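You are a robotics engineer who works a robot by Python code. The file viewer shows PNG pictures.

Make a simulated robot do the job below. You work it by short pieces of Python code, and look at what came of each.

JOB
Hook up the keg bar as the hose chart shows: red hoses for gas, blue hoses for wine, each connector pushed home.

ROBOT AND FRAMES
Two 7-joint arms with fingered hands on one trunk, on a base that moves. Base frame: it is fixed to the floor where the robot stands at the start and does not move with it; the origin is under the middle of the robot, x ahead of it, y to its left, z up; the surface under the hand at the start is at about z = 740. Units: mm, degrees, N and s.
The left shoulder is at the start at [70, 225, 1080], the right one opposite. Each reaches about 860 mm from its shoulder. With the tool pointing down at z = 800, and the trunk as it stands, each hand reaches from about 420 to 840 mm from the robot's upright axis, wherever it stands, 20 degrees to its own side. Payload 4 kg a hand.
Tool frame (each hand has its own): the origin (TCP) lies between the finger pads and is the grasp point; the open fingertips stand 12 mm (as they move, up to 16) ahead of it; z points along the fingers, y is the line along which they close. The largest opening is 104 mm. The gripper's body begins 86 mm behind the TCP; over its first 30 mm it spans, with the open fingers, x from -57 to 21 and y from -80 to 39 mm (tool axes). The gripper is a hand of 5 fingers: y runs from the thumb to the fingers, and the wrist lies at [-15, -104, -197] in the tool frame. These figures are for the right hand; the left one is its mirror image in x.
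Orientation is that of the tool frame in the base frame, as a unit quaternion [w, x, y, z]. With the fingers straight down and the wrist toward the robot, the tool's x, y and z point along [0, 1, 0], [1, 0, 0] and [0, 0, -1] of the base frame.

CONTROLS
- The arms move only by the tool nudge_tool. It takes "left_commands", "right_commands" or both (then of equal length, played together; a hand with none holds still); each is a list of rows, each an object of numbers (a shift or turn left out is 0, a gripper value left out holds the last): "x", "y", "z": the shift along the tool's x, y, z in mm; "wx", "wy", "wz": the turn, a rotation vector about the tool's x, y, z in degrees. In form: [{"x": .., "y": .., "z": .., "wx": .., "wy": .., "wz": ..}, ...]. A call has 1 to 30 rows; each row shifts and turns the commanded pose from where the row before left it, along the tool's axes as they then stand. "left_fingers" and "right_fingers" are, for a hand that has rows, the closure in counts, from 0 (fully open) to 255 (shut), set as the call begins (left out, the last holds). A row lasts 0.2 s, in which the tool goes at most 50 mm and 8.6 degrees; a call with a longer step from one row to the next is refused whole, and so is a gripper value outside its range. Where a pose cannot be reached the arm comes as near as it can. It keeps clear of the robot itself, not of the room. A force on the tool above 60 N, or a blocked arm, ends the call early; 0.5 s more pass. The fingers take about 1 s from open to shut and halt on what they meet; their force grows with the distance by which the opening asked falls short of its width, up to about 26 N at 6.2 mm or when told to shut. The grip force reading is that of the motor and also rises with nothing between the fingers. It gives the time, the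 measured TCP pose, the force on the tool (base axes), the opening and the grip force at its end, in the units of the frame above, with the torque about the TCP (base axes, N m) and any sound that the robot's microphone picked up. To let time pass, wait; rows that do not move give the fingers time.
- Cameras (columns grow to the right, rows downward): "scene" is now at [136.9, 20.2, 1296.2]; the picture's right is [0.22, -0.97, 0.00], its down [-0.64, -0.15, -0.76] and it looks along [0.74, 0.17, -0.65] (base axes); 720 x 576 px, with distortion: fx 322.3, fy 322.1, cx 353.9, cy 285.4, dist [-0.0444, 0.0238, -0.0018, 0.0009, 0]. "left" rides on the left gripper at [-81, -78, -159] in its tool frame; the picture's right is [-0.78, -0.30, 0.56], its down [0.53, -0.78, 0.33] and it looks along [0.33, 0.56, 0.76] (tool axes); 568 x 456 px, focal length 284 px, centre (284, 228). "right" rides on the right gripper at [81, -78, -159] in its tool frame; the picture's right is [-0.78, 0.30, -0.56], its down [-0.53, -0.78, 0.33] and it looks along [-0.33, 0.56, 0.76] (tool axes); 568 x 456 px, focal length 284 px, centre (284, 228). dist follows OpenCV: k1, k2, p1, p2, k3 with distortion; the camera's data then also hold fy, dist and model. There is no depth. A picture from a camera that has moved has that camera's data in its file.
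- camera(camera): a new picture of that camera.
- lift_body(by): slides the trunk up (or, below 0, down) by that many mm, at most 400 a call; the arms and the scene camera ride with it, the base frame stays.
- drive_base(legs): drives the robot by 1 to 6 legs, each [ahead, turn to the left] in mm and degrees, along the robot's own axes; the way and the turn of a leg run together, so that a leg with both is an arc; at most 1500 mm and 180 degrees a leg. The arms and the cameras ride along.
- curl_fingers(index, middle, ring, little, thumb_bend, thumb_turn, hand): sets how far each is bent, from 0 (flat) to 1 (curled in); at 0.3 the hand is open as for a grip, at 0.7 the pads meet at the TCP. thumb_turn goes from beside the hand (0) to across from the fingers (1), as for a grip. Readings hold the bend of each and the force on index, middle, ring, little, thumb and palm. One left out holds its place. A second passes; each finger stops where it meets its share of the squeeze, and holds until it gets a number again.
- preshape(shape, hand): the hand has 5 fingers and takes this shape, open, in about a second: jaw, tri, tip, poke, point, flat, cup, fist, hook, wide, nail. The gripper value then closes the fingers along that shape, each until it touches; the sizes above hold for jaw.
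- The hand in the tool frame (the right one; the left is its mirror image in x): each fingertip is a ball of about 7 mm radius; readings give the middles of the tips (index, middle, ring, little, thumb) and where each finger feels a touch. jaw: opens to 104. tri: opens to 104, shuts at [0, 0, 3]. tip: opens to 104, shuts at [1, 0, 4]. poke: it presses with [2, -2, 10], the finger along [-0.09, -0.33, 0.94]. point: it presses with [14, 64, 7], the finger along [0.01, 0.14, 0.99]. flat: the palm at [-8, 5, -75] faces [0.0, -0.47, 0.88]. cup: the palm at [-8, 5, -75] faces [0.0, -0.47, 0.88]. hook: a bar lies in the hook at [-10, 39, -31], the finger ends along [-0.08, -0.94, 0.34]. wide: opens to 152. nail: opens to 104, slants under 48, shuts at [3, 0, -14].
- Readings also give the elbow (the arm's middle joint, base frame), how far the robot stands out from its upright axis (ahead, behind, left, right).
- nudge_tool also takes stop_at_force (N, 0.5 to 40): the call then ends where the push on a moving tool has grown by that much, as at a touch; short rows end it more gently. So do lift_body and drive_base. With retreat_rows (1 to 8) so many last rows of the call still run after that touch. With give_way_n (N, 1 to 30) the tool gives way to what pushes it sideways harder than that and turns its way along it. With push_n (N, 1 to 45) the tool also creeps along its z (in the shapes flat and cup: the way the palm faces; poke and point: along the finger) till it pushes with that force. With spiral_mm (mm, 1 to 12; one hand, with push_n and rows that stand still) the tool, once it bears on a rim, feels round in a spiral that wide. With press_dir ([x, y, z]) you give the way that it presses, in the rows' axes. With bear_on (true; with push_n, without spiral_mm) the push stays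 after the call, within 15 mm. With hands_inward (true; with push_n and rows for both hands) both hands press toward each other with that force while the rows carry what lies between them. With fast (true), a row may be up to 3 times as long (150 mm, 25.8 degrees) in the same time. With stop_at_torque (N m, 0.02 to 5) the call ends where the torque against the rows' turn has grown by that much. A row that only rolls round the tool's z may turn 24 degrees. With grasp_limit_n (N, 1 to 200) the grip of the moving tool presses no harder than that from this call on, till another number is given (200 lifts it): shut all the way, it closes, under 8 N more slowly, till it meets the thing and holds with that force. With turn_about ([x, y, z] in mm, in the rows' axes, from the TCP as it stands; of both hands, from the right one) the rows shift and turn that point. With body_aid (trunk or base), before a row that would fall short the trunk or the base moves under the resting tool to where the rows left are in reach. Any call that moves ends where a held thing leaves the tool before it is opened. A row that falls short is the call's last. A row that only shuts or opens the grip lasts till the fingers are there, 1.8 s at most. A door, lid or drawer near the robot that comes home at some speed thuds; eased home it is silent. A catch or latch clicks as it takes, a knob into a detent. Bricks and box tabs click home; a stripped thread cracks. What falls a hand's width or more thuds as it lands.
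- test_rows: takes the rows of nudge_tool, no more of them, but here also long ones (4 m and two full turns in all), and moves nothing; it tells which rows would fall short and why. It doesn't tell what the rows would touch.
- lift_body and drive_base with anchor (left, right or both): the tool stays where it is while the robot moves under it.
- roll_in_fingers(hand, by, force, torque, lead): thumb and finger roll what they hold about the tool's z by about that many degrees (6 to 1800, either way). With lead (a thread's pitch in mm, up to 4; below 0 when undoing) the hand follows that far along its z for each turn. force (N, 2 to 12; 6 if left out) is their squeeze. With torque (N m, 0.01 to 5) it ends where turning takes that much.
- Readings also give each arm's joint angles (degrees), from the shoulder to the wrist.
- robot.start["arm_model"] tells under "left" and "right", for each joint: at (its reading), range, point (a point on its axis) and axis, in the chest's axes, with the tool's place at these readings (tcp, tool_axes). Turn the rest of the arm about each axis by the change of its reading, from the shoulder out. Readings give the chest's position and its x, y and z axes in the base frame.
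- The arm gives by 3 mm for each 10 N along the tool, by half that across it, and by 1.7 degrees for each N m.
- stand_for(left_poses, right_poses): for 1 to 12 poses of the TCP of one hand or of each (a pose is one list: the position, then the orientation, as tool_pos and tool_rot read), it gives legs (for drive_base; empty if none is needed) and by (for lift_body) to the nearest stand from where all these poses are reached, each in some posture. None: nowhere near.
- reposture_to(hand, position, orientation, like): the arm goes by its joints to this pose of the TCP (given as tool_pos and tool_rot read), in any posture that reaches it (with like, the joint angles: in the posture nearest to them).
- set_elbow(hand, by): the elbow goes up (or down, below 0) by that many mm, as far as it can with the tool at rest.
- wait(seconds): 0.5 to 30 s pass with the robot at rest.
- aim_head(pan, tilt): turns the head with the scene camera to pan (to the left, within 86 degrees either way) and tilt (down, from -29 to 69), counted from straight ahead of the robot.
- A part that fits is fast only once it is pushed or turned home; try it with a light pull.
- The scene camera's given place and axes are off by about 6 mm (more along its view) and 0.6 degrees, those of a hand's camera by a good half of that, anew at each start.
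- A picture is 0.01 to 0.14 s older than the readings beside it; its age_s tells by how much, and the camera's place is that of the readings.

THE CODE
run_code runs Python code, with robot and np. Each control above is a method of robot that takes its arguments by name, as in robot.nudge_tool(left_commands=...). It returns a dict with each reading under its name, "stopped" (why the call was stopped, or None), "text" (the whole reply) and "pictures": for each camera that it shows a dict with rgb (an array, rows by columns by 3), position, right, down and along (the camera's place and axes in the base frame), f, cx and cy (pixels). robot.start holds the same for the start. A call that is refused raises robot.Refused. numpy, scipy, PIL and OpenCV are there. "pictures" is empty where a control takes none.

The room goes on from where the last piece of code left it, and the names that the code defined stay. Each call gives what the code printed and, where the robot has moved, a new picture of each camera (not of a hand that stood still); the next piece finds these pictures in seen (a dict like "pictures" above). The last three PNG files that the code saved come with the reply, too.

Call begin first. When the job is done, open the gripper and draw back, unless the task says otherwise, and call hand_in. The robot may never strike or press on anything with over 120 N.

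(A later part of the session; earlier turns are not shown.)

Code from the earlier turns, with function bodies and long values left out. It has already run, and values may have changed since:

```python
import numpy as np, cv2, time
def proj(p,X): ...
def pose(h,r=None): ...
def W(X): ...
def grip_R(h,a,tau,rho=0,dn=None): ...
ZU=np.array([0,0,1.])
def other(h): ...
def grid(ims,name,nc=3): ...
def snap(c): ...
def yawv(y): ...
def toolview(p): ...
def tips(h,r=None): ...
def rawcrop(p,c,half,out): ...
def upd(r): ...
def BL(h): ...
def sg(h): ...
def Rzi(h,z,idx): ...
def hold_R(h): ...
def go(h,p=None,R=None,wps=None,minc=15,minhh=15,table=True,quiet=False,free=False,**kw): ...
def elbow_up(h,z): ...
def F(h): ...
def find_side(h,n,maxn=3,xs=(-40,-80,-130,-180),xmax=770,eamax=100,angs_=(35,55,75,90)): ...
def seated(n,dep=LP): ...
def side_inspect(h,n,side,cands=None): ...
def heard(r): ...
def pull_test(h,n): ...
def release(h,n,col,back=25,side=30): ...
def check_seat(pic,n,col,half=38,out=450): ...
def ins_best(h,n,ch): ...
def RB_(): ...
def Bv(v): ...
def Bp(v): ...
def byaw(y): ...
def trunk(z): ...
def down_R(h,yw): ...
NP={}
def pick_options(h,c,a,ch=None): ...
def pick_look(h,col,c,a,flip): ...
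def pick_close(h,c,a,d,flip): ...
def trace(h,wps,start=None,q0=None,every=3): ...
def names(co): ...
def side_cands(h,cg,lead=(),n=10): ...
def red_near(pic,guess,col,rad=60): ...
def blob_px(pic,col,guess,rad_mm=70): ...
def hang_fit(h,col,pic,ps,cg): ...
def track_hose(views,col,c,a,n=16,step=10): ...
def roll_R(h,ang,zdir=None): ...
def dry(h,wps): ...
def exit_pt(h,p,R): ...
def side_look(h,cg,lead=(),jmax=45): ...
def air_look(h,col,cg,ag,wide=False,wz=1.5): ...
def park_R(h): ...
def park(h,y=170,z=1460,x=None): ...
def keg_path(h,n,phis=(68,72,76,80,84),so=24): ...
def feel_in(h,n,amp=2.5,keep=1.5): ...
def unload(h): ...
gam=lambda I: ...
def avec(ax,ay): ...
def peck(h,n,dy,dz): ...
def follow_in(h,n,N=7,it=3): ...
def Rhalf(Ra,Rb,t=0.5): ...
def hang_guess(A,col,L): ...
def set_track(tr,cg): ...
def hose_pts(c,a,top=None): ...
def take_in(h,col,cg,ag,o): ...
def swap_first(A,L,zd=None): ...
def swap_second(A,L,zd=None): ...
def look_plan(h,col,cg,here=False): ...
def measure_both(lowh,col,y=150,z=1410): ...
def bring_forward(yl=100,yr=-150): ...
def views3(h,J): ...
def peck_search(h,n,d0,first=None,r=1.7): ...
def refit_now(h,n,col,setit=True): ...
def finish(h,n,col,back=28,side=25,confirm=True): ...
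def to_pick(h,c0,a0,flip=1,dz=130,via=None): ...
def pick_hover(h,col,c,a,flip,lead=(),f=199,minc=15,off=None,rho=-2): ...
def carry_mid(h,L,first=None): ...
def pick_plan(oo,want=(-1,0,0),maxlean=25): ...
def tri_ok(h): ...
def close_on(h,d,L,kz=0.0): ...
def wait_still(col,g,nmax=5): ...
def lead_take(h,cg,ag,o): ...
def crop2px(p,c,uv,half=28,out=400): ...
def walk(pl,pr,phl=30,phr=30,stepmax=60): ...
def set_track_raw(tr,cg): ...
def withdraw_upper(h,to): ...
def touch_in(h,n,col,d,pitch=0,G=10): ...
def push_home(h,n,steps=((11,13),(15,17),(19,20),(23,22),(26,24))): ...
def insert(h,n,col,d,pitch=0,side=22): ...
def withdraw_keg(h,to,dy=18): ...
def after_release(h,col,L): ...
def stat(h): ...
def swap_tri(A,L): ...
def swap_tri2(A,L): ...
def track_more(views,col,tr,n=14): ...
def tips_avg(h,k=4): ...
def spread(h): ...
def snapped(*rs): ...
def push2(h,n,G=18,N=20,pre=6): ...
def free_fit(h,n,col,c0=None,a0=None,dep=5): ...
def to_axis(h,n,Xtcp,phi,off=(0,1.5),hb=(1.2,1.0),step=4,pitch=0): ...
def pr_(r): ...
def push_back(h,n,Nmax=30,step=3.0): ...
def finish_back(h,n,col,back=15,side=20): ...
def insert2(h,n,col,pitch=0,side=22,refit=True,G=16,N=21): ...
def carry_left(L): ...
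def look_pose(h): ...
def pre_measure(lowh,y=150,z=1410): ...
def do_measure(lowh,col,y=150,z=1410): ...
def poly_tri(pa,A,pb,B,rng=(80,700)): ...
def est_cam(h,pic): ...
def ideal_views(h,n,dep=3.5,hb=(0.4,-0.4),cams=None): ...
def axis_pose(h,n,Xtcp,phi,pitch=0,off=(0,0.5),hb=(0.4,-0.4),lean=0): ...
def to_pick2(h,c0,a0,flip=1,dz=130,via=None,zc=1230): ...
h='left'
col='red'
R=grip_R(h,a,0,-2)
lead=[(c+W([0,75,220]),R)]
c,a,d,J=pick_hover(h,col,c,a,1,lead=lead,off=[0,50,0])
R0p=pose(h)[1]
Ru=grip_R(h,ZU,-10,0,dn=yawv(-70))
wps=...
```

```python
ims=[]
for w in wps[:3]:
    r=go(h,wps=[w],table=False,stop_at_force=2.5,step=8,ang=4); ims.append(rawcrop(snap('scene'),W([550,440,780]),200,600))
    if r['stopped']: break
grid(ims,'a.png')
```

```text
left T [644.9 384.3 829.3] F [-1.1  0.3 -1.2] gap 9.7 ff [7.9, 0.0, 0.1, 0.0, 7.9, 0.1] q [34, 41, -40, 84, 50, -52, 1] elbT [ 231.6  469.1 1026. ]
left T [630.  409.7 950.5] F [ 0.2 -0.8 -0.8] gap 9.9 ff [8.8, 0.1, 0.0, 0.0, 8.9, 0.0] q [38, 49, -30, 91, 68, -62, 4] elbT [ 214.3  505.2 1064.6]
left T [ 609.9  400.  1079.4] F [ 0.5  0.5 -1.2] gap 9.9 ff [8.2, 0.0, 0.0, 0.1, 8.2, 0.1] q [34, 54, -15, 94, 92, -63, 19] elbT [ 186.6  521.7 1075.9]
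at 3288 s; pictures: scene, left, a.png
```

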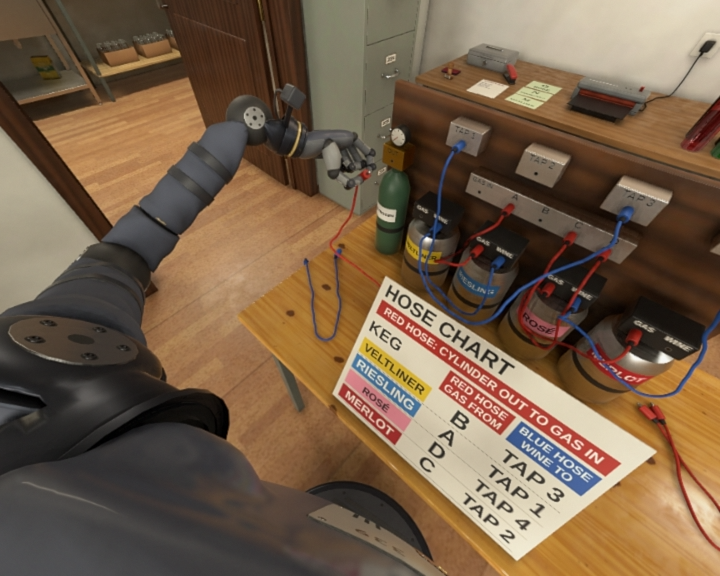

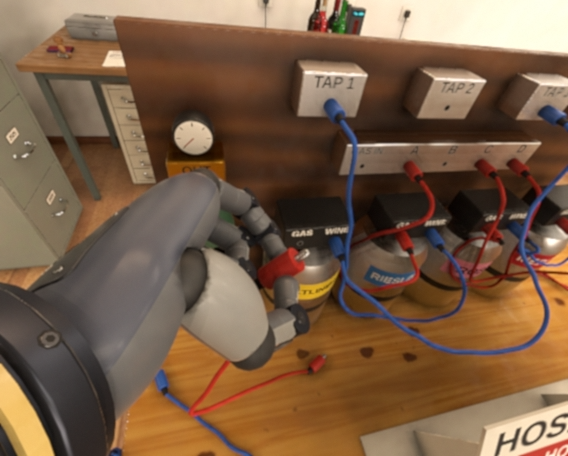

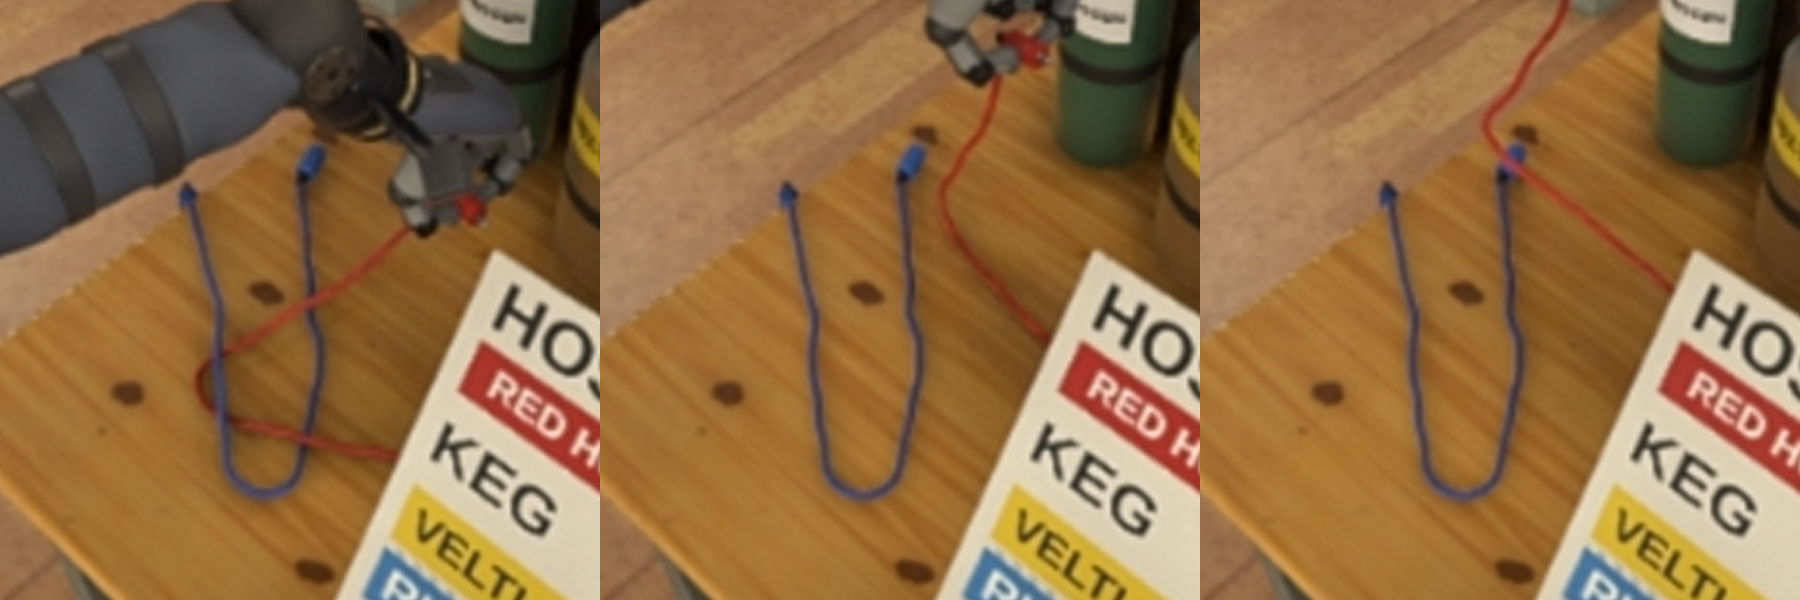

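```python
r=go(h,wps=wps[3:],table=False,stop_at_force=2.5,step=8,ang=4)
g,b,ps=carry_left(430); grid([rawcrop(toolview(snap(h)),BL(h),35,400)],'a.png')
```

```text
left T [ 574.9  386.  1279.4] F [-0.   0.5 -0.1] gap 10.2 ff [8.3, 0.0, 0.0, 0.1, 8.3, 0.0] q [34, 60, -1, 104, 105, -54, 58] elbT [ 167.8  536.4 1110.3]
left [520, 320, 1600] hand 381 board#16 arm 453 self 204 hh 545 jump 4 m 40 fail None q [60, 58, -11, 101, 121, -63, 67]
left [480, 20, 1610] hand 473 taps#7 arm 424 self 156 hh 272 jump 7 m 19 fail None q [86, 39, -50, 125, 79, -32, 119]
left T [ 480.5   19.2 1609.1] F [-0.1 -0.1 -0.6] gap 10.0 ff [8.1, 0.0, 0.0, 0.1, 8.1, 0.1] q [75, 30, -37, 125, 76, -44, 115] elbT [ 367.2  443.6 1359.2]
guess px [361.9 316.6] [([357.0, 274.0], 112)]
at 3318 s; pictures: scene, right, left, a.png
```

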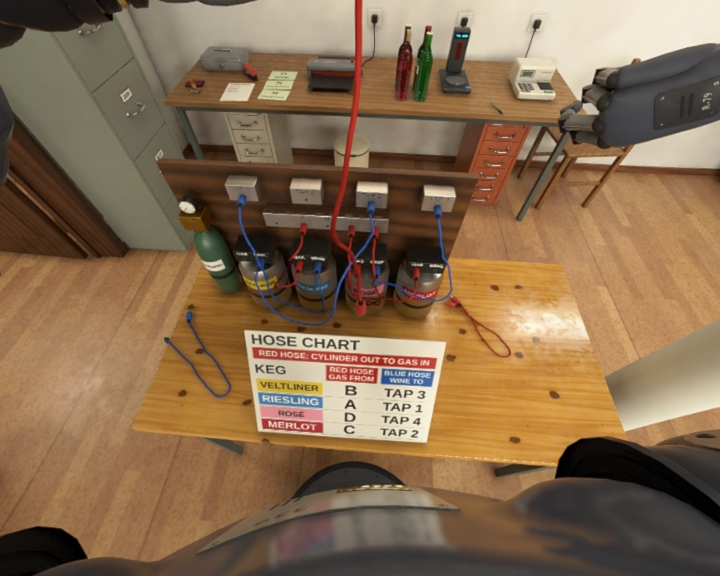

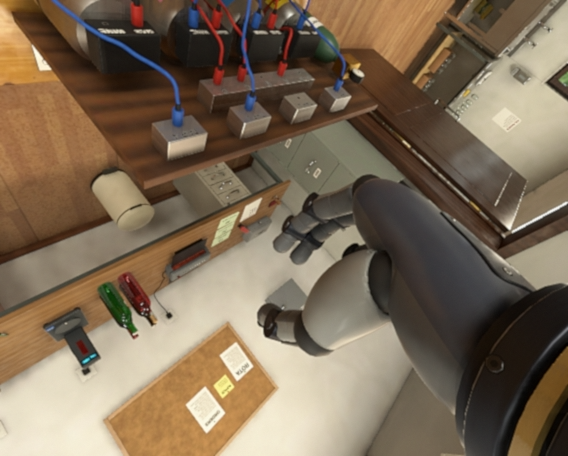

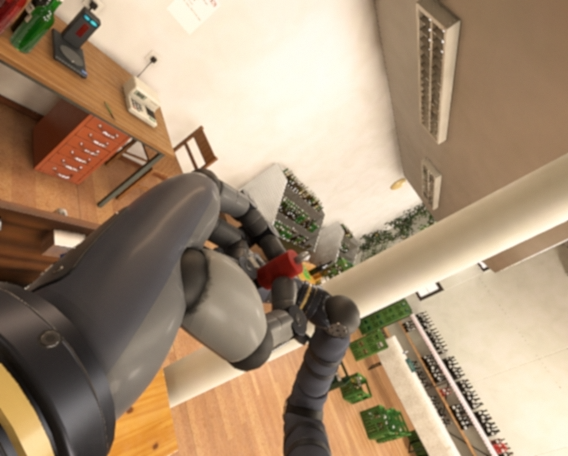

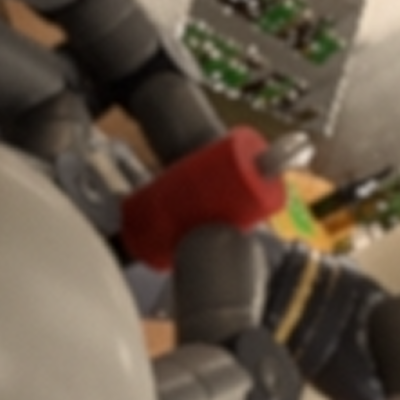

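```python
go('left',W([458,20,1612]),pose('left')[1],step=3,free=True,quiet=True)
h='right'; GC=np.array([0,0,9.]); Rl=Rzi('right',W([0,.7,-.75]),W([-1,0,0]))
wps=[(W([580,-200,1330]),Rzi('right',W([.5,1,-.3]),W([-.3,0,-1]))),(W([525,-125,1215]),Rl)]; dry(h,wps); go(h,wps=wps,free=True)
g=W([470,20,1160]); upd(robot.wait(seconds=3)); ps=snap('scene'); print(proj(ps,g),blob_px(ps,col,g,30))
grid([rawcrop(ps,g,60,500),rawcrop(snap(h),g,80,500)],'a.png')
```

```text
right [580, -200, 1330] hand 258 plugs#17 arm 268 self 159 hh 279 jump 5 m 15 fail None q [14, 40, 25, 103, 131, -100, -119]
right [525, -125, 1215] hand 189 chart#17 arm 279 self 161 hh 320 jump 4 m 18 fail None q [-8, 55, 8, 116, 130, -64, -71]
right T [ 524.5 -125.8 1215.6] F [-0.1 -0.3  0.1] gap 38.0 ff [0.0, 0.1, 0.0, 0.1, 0.0, 0.0] q [-6, 47, 12, 116, 123, -71, -65] elbT [ 261.6 -443.9 1194.7]
[360.9 319.5] [(array([359. , 318.5]), np.float64(245.97169292084627))]
at 3327 s; pictures: scene, right, left, a.png
```

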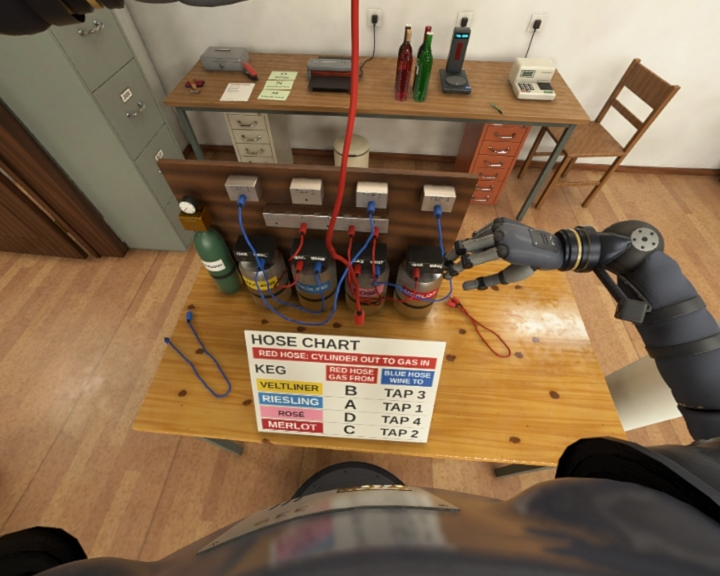

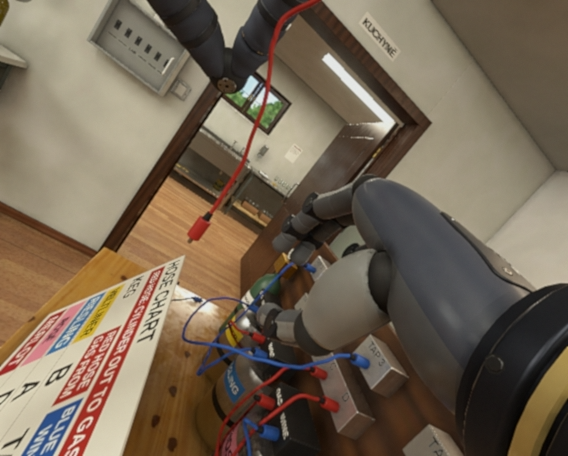

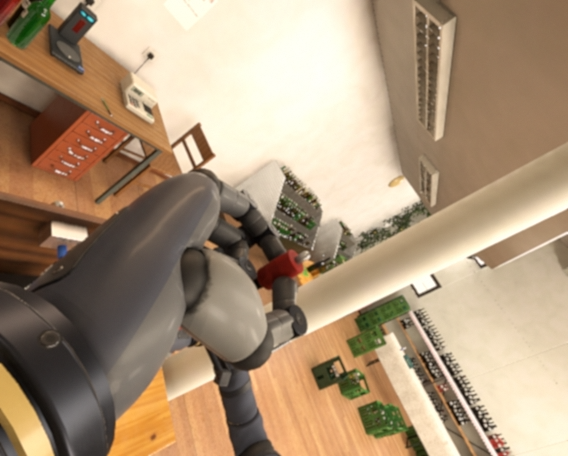

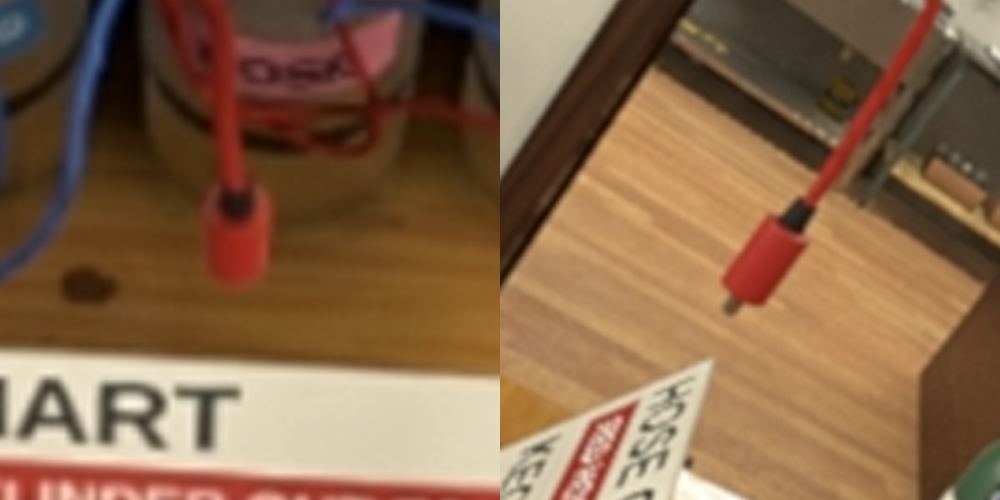

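```python
wait_still(col,g); cg,ag,tr,oo=look_plan(h,col,g,here=True)
o=pick_plan(oo); lead_take(h,cg,ag,o); c2,a2,d=take_in(h,col,cg,ag,o)
```

```text
swing px 0.1
right T [ 524.6 -125.8 1215.3] F [-0.5  0.5  0.6] gap 38.0 ff [0.0, 0.0, 0.0, 0.1, 0.0, 0.0] q [-6, 47, 12, 116, 123, -71, -65] elbT [ 261.6 -443.9 1194.7]
hand px [198.1 228.4] scene [([359.0, 318.0], 248), ([358.0, 294.0], 473), ([376.0, 290.0], 114)] guess px [361.6 316.9]
tri [ 474.5   23.3 1157.4] [1.2 1.2]
[ 475.6   22.6 1158.9] [ 0.   0.1 -1. ] {'n': [34, 32], 'rms': 0.17, 'sd': [0.1, 0.2, 0.2, 1.2, 0.6]}
[[0, -2, 22], [0, 3, 41], [0, 5, 61], [-2, 8, 81], [-6, 10, 100], [-11, 11, 119], [-16, 13, 139], [-22, 15, 158], [-30, 17, 176]]
take lean 25 idx [-0.9, 0.4, 0.0] hose clear 2 vis 26 [16, 19, -12, 126, 67, -96, 2]
take lean 30 idx [-1.0, -0.1, -0.0] hose clear 2 vis 22 [40, 34, -41, 107, 99, -86, -19]
take lean 30 idx [-0.8, -0.6, -0.1] hose clear 2 vis 17 [63, 31, -69, 95, 115, -90, -44]
chosen lean 25 idx [-0.9  0.4  0. ] clear 2 [16, 19, -12, 126, 67, -96, 2]
lead clear 112
approach clear 46
conn [ 475.7   23.  1159.7] in tool [15.7  0.9  8. ] ax -24.2 ay -3.8 {'n': [36, 36], 'rms': 0.2, 'sd': [0.1, 0.1, 0.3, 0.6, 0.4]} gap 38.0
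[-14.1   7.1   9.2]
conn [ 476.2   23.  1160.3] in tool [-1.9 -0.5  8.9] ax -27.2 ay -3.6 {'n': [37, 37], 'rms': 0.22, 'sd': [0.1, 0.1, 0.3, 0.6, 0.4]} gap 38.0
[-0.8  0.2  0.5] z side view 1158.9
at 3336 s; pictures: scene, right, a.png
```

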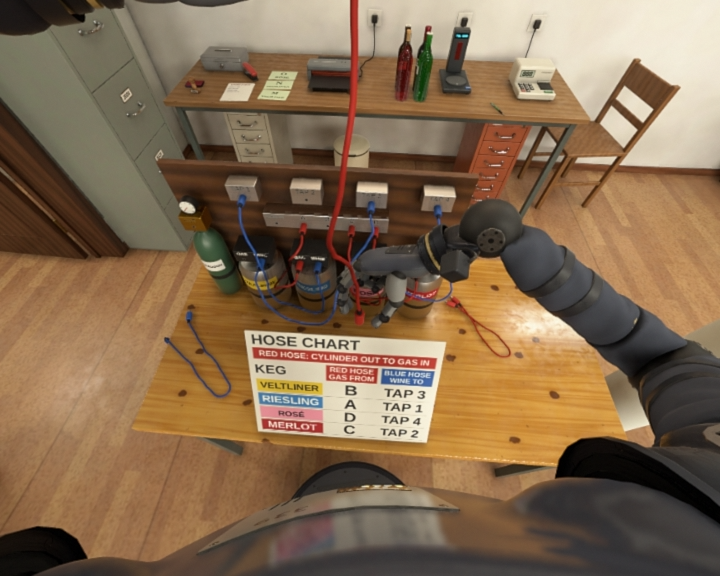

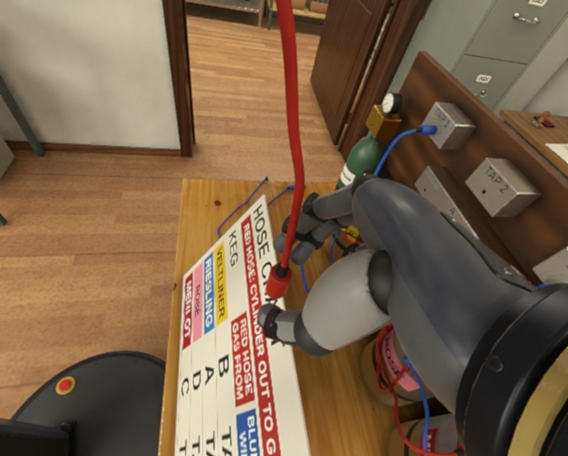

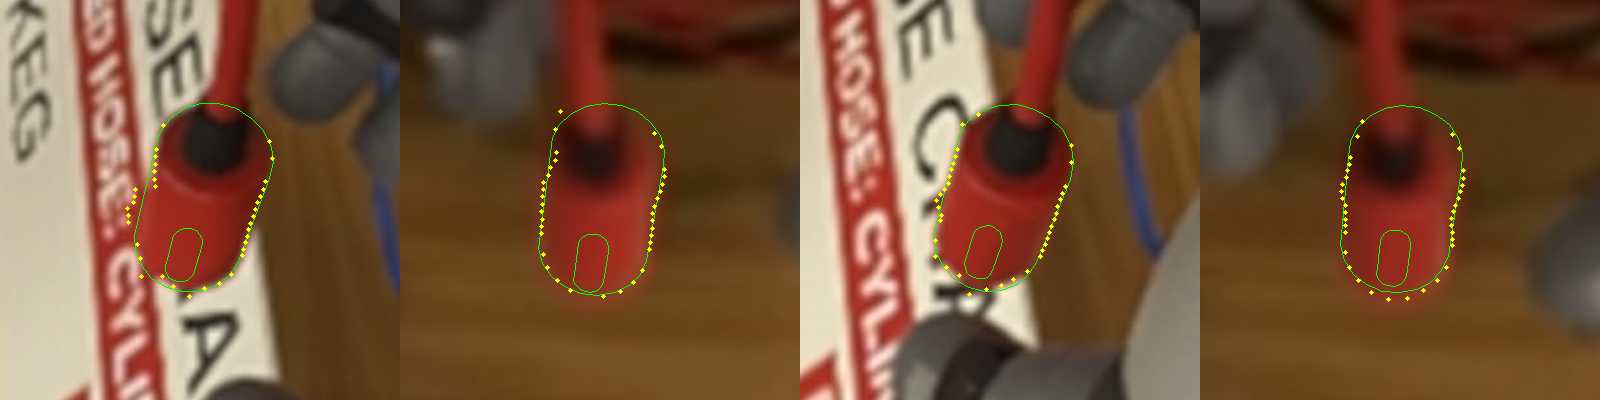

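```python
def swap_a(A,L,zd=None):
    B=other(A); s=sg(A); k=L/430; zd=W([.2,s,0]) if zd is None else zd; up=NP[A]>0
    go(A,W([435,30*s,pose(A)[0][2]-60]),step=25,quiet=True)
    go(A,W([440,-170*s,1400+(k-1)*200]),roll_R(A,160,W([-.1,s,0])) if up else roll_R(A,0),step=25,ang=7,quiet=True)
    go(B,wps=[(W([510,40*s,1290]),Rzi(B,W([0.1,-s,-.8]),W([-1,0,-.6]))),(W([500,60*s,1420]),hold_R(B))],step=25,ang=7,quiet=True)
    elbow_up(A,1300)
    go(A,W([500,-140*s,1340]),roll_R(A,90,zd),step=25,ang=7); elbow_up(A,1260); upd(robot.aim_head(pan=-8,tilt=45))
def swap_b(A,L):
    B=other(A); s=sg(A); r=go(B,W([490,40*s,1570+(L-430)*0.9]),hold_R(B),step=15,ang=7,stop_at_force=2.5); upd(robot.aim_head(pan=-8,tilt=55)); return r
ok=close_on(h,d,430,kz=0.5); t=tips_avg(h,2)
if ok: swap_a('left',430)
```

```text
closed gap 8.0 [4.5, 3.9, 0.0, 0.0, 6.3, 0.0] [[8.9, 10.4, 4.4], [-8.7, 12.6, 3.2], [1.0, -11.1, 3.6]]
tri ok True
tips avg [[9.8, 11.5, 3.9], [-9.1, 11.8, 3.1], [1.0, -11.1, 3.6]]
left T [ 440.9  169.8 1400.9] F [-0.1  0.2 -0.2] gap 9.2 ff [8.0, 0.0, 0.0, 0.1, 8.1, 0.0] q [16, 67, -22, 133, 164, -23, -14] elbT [ 113.4  543.8 1295.7]
left T [ 500.6  140.4 1339.7] F [-0.2  0.8 -0.8] gap 9.3 ff [8.0, 0.0, 0.0, 0.0, 8.5, 0.0] q [13, 14, -7, 107, 137, -66, -73] elbT [ 194.8  329.  1110.8]
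left T [ 500.7  140.4 1339.6] F [-0.1  0.8  1.1] gap 9.3 ff [8.1, 0.1, 0.0, 0.0, 8.2, 0.0] q [18, 32, -24, 107, 161, -56, -92] elbT [ 191.3  424.7 1153.7]
at 3361 s; pictures: scene, right, left, a.png
```

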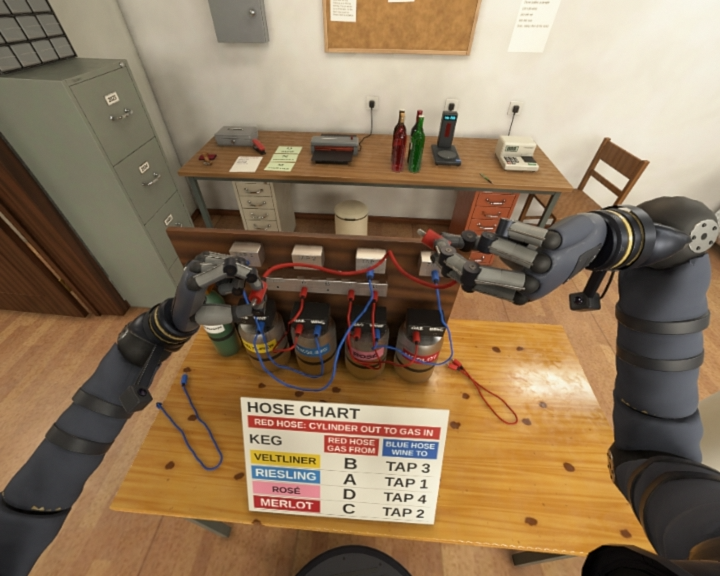

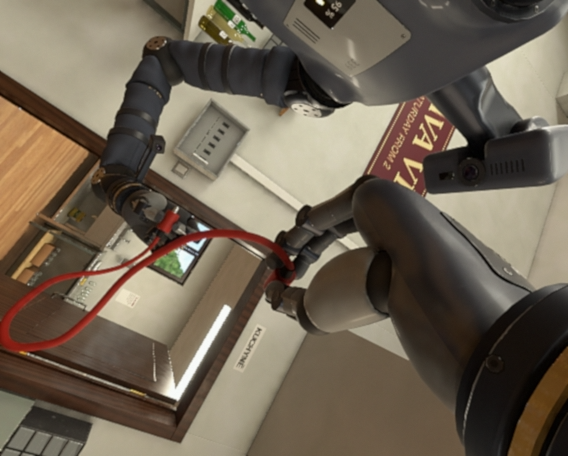

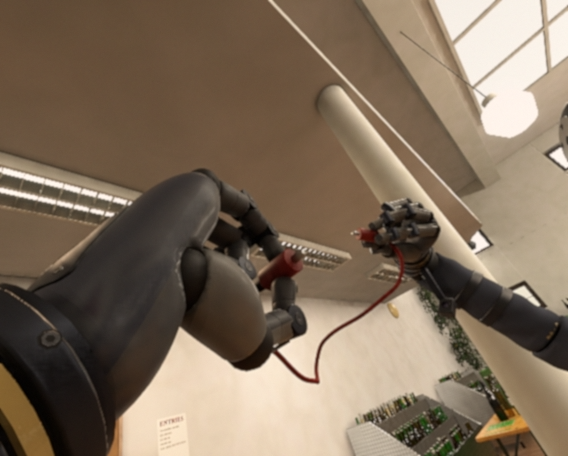

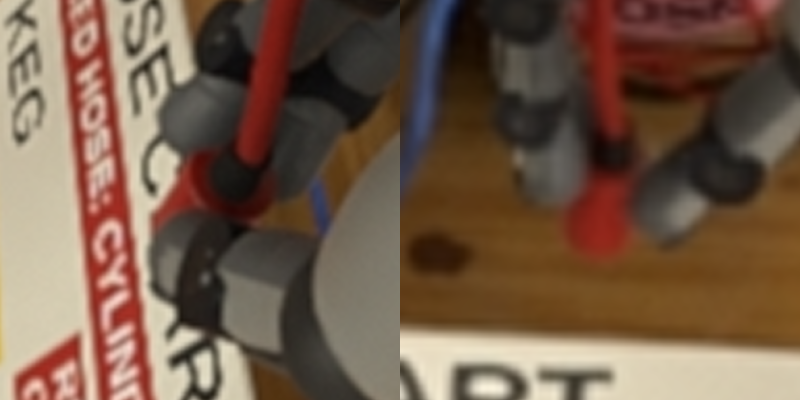

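```python
r=swap_b('left',430)
if not r['stopped']:
    s=sg('left'); zd=W([.2,s,0]); dry('left',[(W([500,-60*s,1250]),roll_R('left',55,zd)),(W([490,0*s,1200]),roll_R('left',45,zd))])
    swap_second('left',430)
```

```text
right T [ 489.9  -38.9 1569.9] F [-0.3 -0.1 -0.4] gap 9.4 ff [2.9, 3.9, 0.0, 0.0, 4.0, 0.1] q [56, 38, 2, 122, 128, -72, -98] elbT [ 479.5 -356.4 1290.3]
left [500, 60, 1250] hand 110 chart#0 arm 113 self 60 hh 257 jump 10 m 13 fail None q [20, 12, -24, 90, 138, -84, -119]
left [490, 0, 1200] hand 61 chart#0 arm 82 self 35 hh 292 jump 3 m 27 fail None q [19, 6, -28, 85, 129, -88, -133]
left T [ 489.9   -1.1 1201.1] F [-0.7 -0.4  0.2] gap 9.2 ff [8.6, 0.0, 0.0, 0.0, 8.7, 0.1] q [20, 9, -32, 84, 133, -86, -136] elbT [ 239.7  300.8 1113.8]
right T [ 489.1  -20.7 1608.8] F [ 0.1  0.2 -0.5] gap 7.1 ff [2.6, 3.7, 0.0, 0.0, 4.2, 0.1] q [66, 37, -5, 118, 125, -69, -94] elbT [ 502.2 -346.  1333.8]
left T [ 471.8   88.5 1200.5] F [-0.1 -0.6 -0.3] gap 43.2 ff [0.0, 0.0, 0.0, 0.0, 0.0, 0.0] q [18, 18, -26, 88, 139, -92, -134] elbT [ 210.9  352.3 1124.4]
at 3388 s; pictures: scene, right, left, s.png
```

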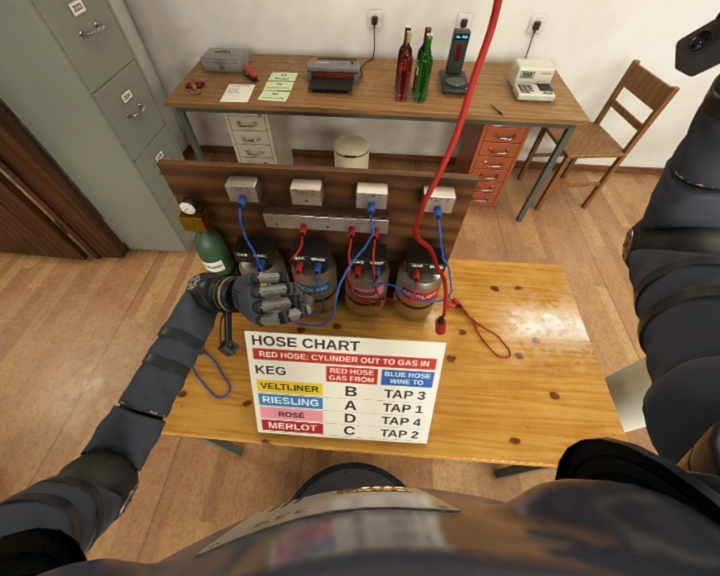

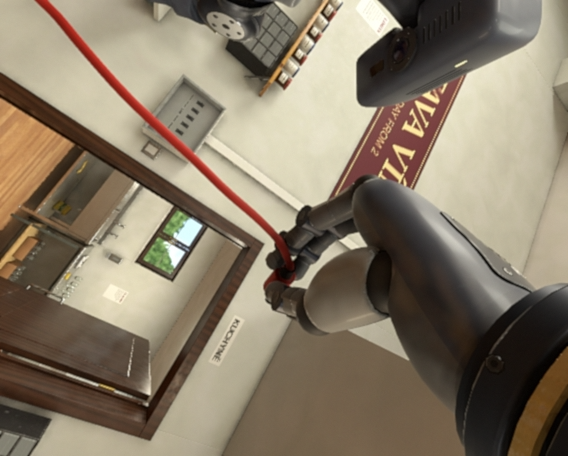

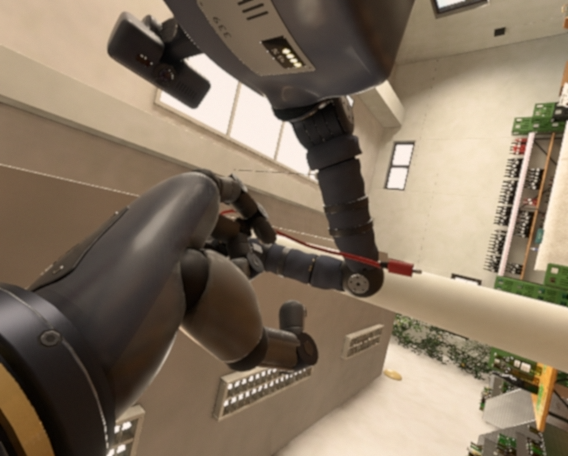

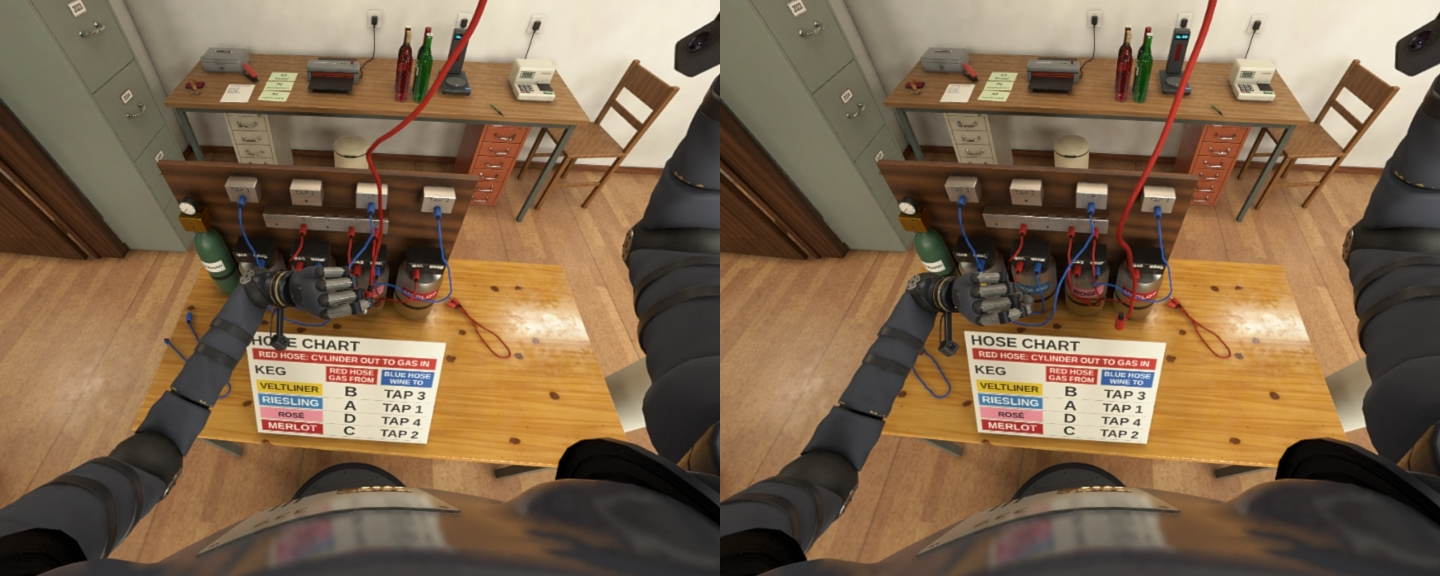

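```python
h='left'; dry(h,[look_pose(h)]); go(h,*look_pose(h),free=True,quiet=True)
go('right',W([484,20,1610]),hold_R('right'),free=True,step=3,quiet=True)
GC=np.array([0,0,8.]); cg,ag,tr,oo=after_release(h,col,430); print(tips('right')[[0,1,4]])
```

```text
left [541, 110, 1239] hand 90 chart#0 arm 103 self 87 hh 291 jump 7 m 26 fail None q [58, 39, -57, 99, 122, -62, -59]
swing px 0.2
left T [ 540.8  107.5 1237.7] F [ 0.2 -0.  -0.2] gap 38.1 ff [0.1, 0.1, 0.0, 0.1, 0.0, 0.1] q [51, 34, -47, 99, 115, -69, -55] elbT [ 307.2  451.4 1253.1]
hand px [375.4 202.7] scene [([387.0, 315.0], 219)] guess px [376.5 311. ]
tri [ 473.4  -20.2 1178.1] [0.4 0.4]
[ 473.6  -20.6 1180.4] [ 0. -0. -1.] {'n': [30, 35], 'rms': 0.13, 'sd': [0.1, 0.1, 0.2, 0.8, 0.6]}
[[-1, 1, 22], [-3, 1, 42], [-5, 2, 62], [-6, 5, 81], [-8, 6, 101], [-10, 10, 121], [-16, 15, 139], [-22, 20, 158], [-26, 25, 176]]
take lean 25 idx [-0.9, 0.4, -0.0] hose clear 6 vis 21 [78, 2, -84, 77, 120, -85, -47]
take lean 25 idx [-1.0, 0.2, -0.0] hose clear 3 vis 23 [69, 7, -73, 85, 107, -83, -31]
take lean 25 idx [-1.0, -0.1, -0.0] hose clear 3 vis 25 [74, 15, -81, 94, 109, -66, -18]
[[  9.1   8.9   4.2]
 [ -8.9  12.2   2.9]
 [  0.  -10.    3.1]]
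at 3412 s; pictures: scene, right, left, a.png
```

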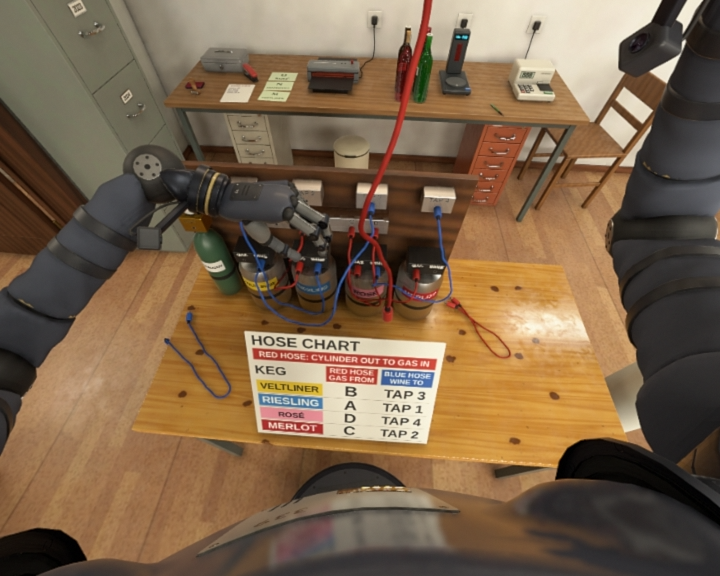

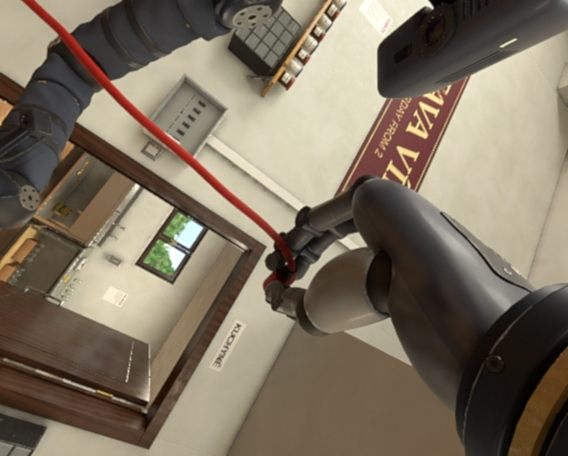

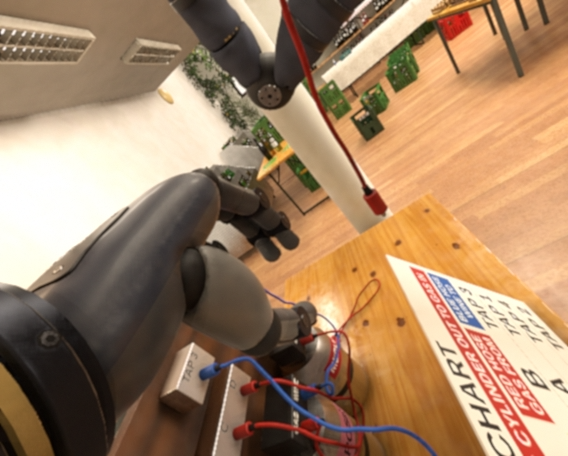

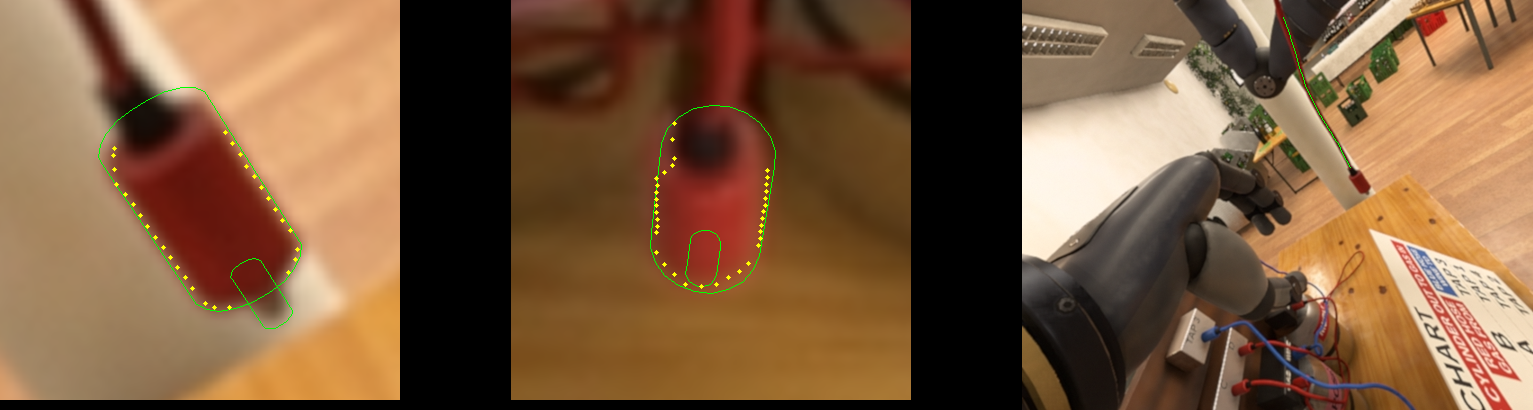

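```python
o=pick_plan(oo); lead_take(h,cg,ag,o); c2,a2,d=take_in(h,col,cg,ag,o)
```

```text
chosen lean 25 idx [-1.   0.2 -0. ] clear 3 [69, 7, -73, 85, 107, -83, -31]
lead clear 90
approach clear 41
conn [ 473.6  -20.1 1183.1] in tool [-15.2  -1.2   7.1] ax 25.2 ay 3.4 {'n': [32, 36], 'rms': 0.17, 'sd': [0.1, 0.1, 0.4, 0.6, 0.4]} gap 38.1
[-15.1   4.4   7.5]
conn [ 474.6  -20.  1182.5] in tool [1.7 0.3 7.3] ax 23.5 ay 1.8 {'n': [19, 36], 'rms': 0.14, 'sd': [0.1, 0.1, 0.4, 0.7, 0.6]} gap 38.1
[ 0.  -0.1  0.8] z side view 1180.4
at 3419 s; pictures: scene, left, a.png
```

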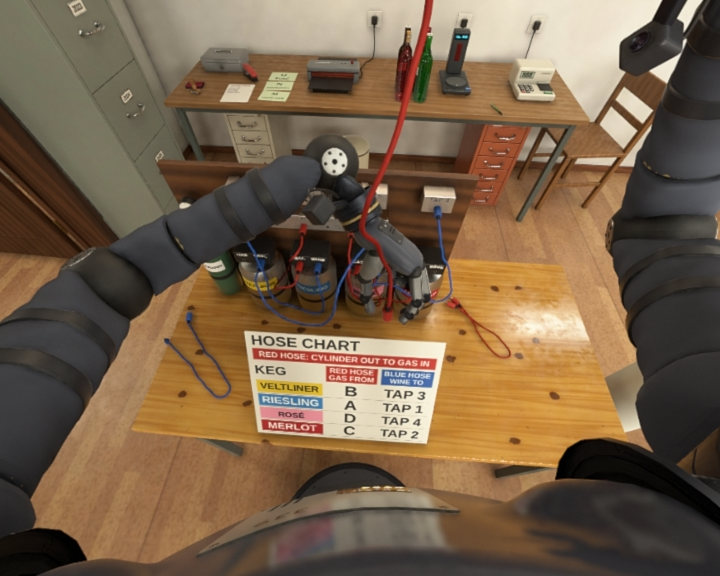

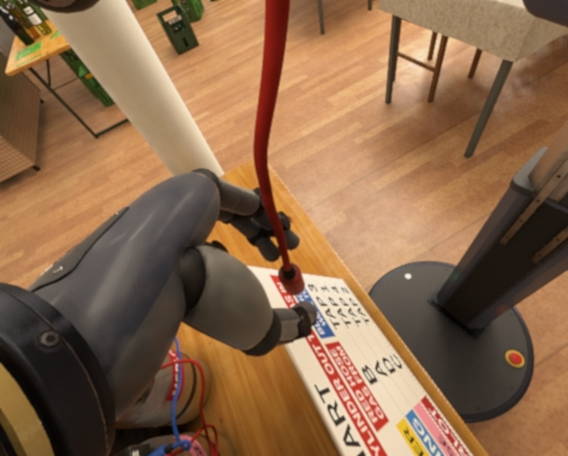

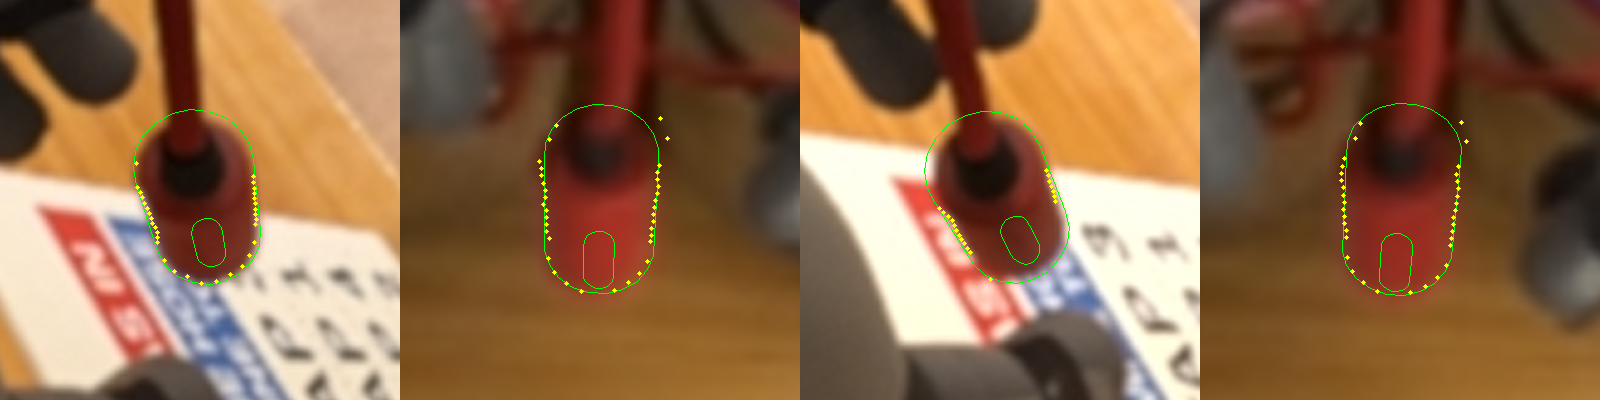

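```python
ok=close_on(h,d,430,kz=0.0); t=tips_avg(h,2)
if ok: pre_measure('left'); upd(robot.aim_head(pan=-8,tilt=45))
```

```text
closed gap 6.6 [2.9, 7.1, 0.0, 0.0, 7.8, 0.1] [[-9.5, 7.8, 3.6], [8.6, 12.0, 4.1], [0.0, -11.3, 3.4]]
tri ok True
tips avg [[-8.7, 8.3, 3.1], [7.7, 12.2, 4.3], [0.0, -10.5, 4.4]]
at 3438 s; pictures: scene, right, left, a.png
```

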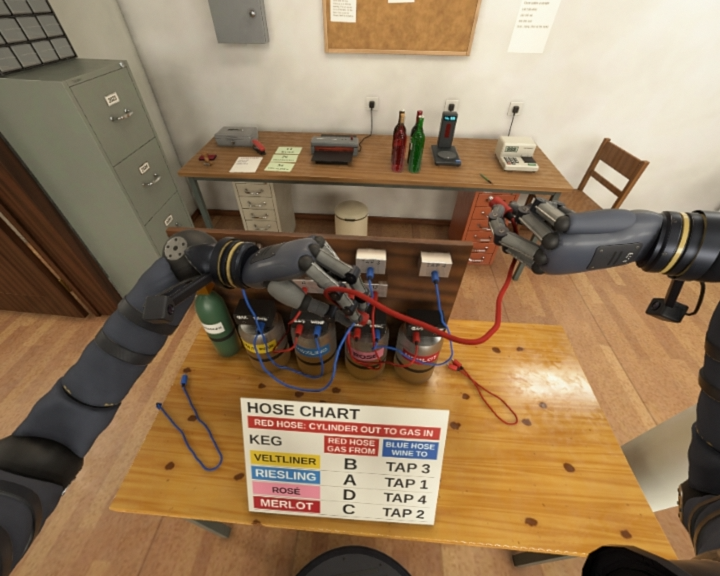

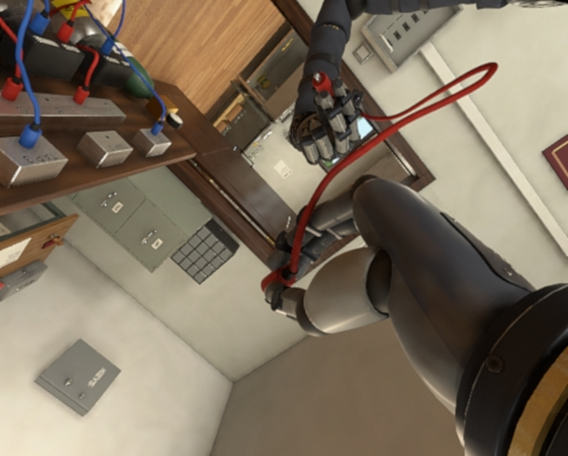

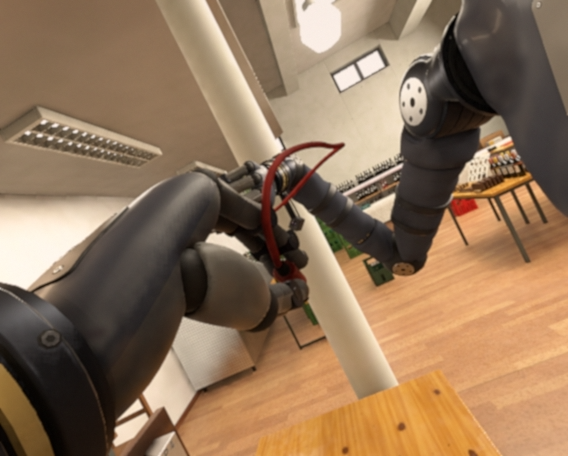

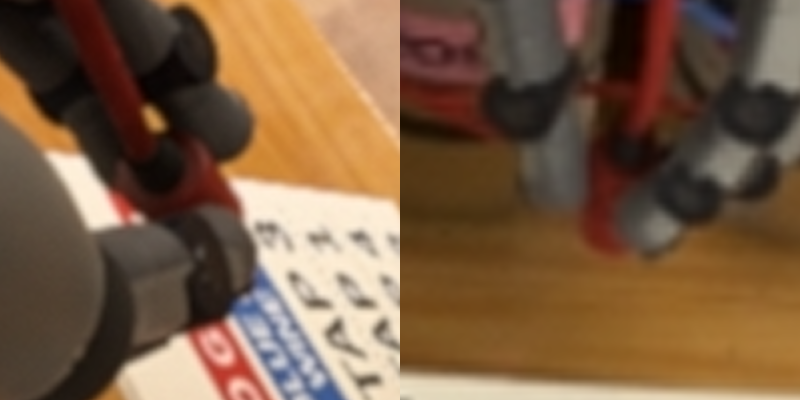

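```python
do_measure('left',col)
```

```text
left t 3446.2 [0.8 1.3 8.2] ax 10.2 ay -4.1 {'n': [16, 14], 'rms': 0.13, 'sd': [0.2, 0.1, 0.1, 0.9, 1.2]} gap 3.9 [3.0, 4.6, 0.1, 0.1, 6.1, 0.0] [[-8.7, 8.3, 3.1], [8.8, 11.9, 4.9], [-1.2, -10.4, 2.7]]
right t 3464.8 [ 0.1  1.  10.5] ax -3.3 ay -0.8 {'n': [17, 17], 'rms': 0.13, 'sd': [0.1, 0.1, 0.1, 1.0, 1.0]} gap 6.8 [4.6, 6.2, 0.0, 0.1, 6.5, 0.1] [[9.4, 10.1, 4.0], [-9.5, 12.8, 3.9], [0.4, -9.9, 3.0]]
at 3466 s; pictures: scene, right, left, a.png
```

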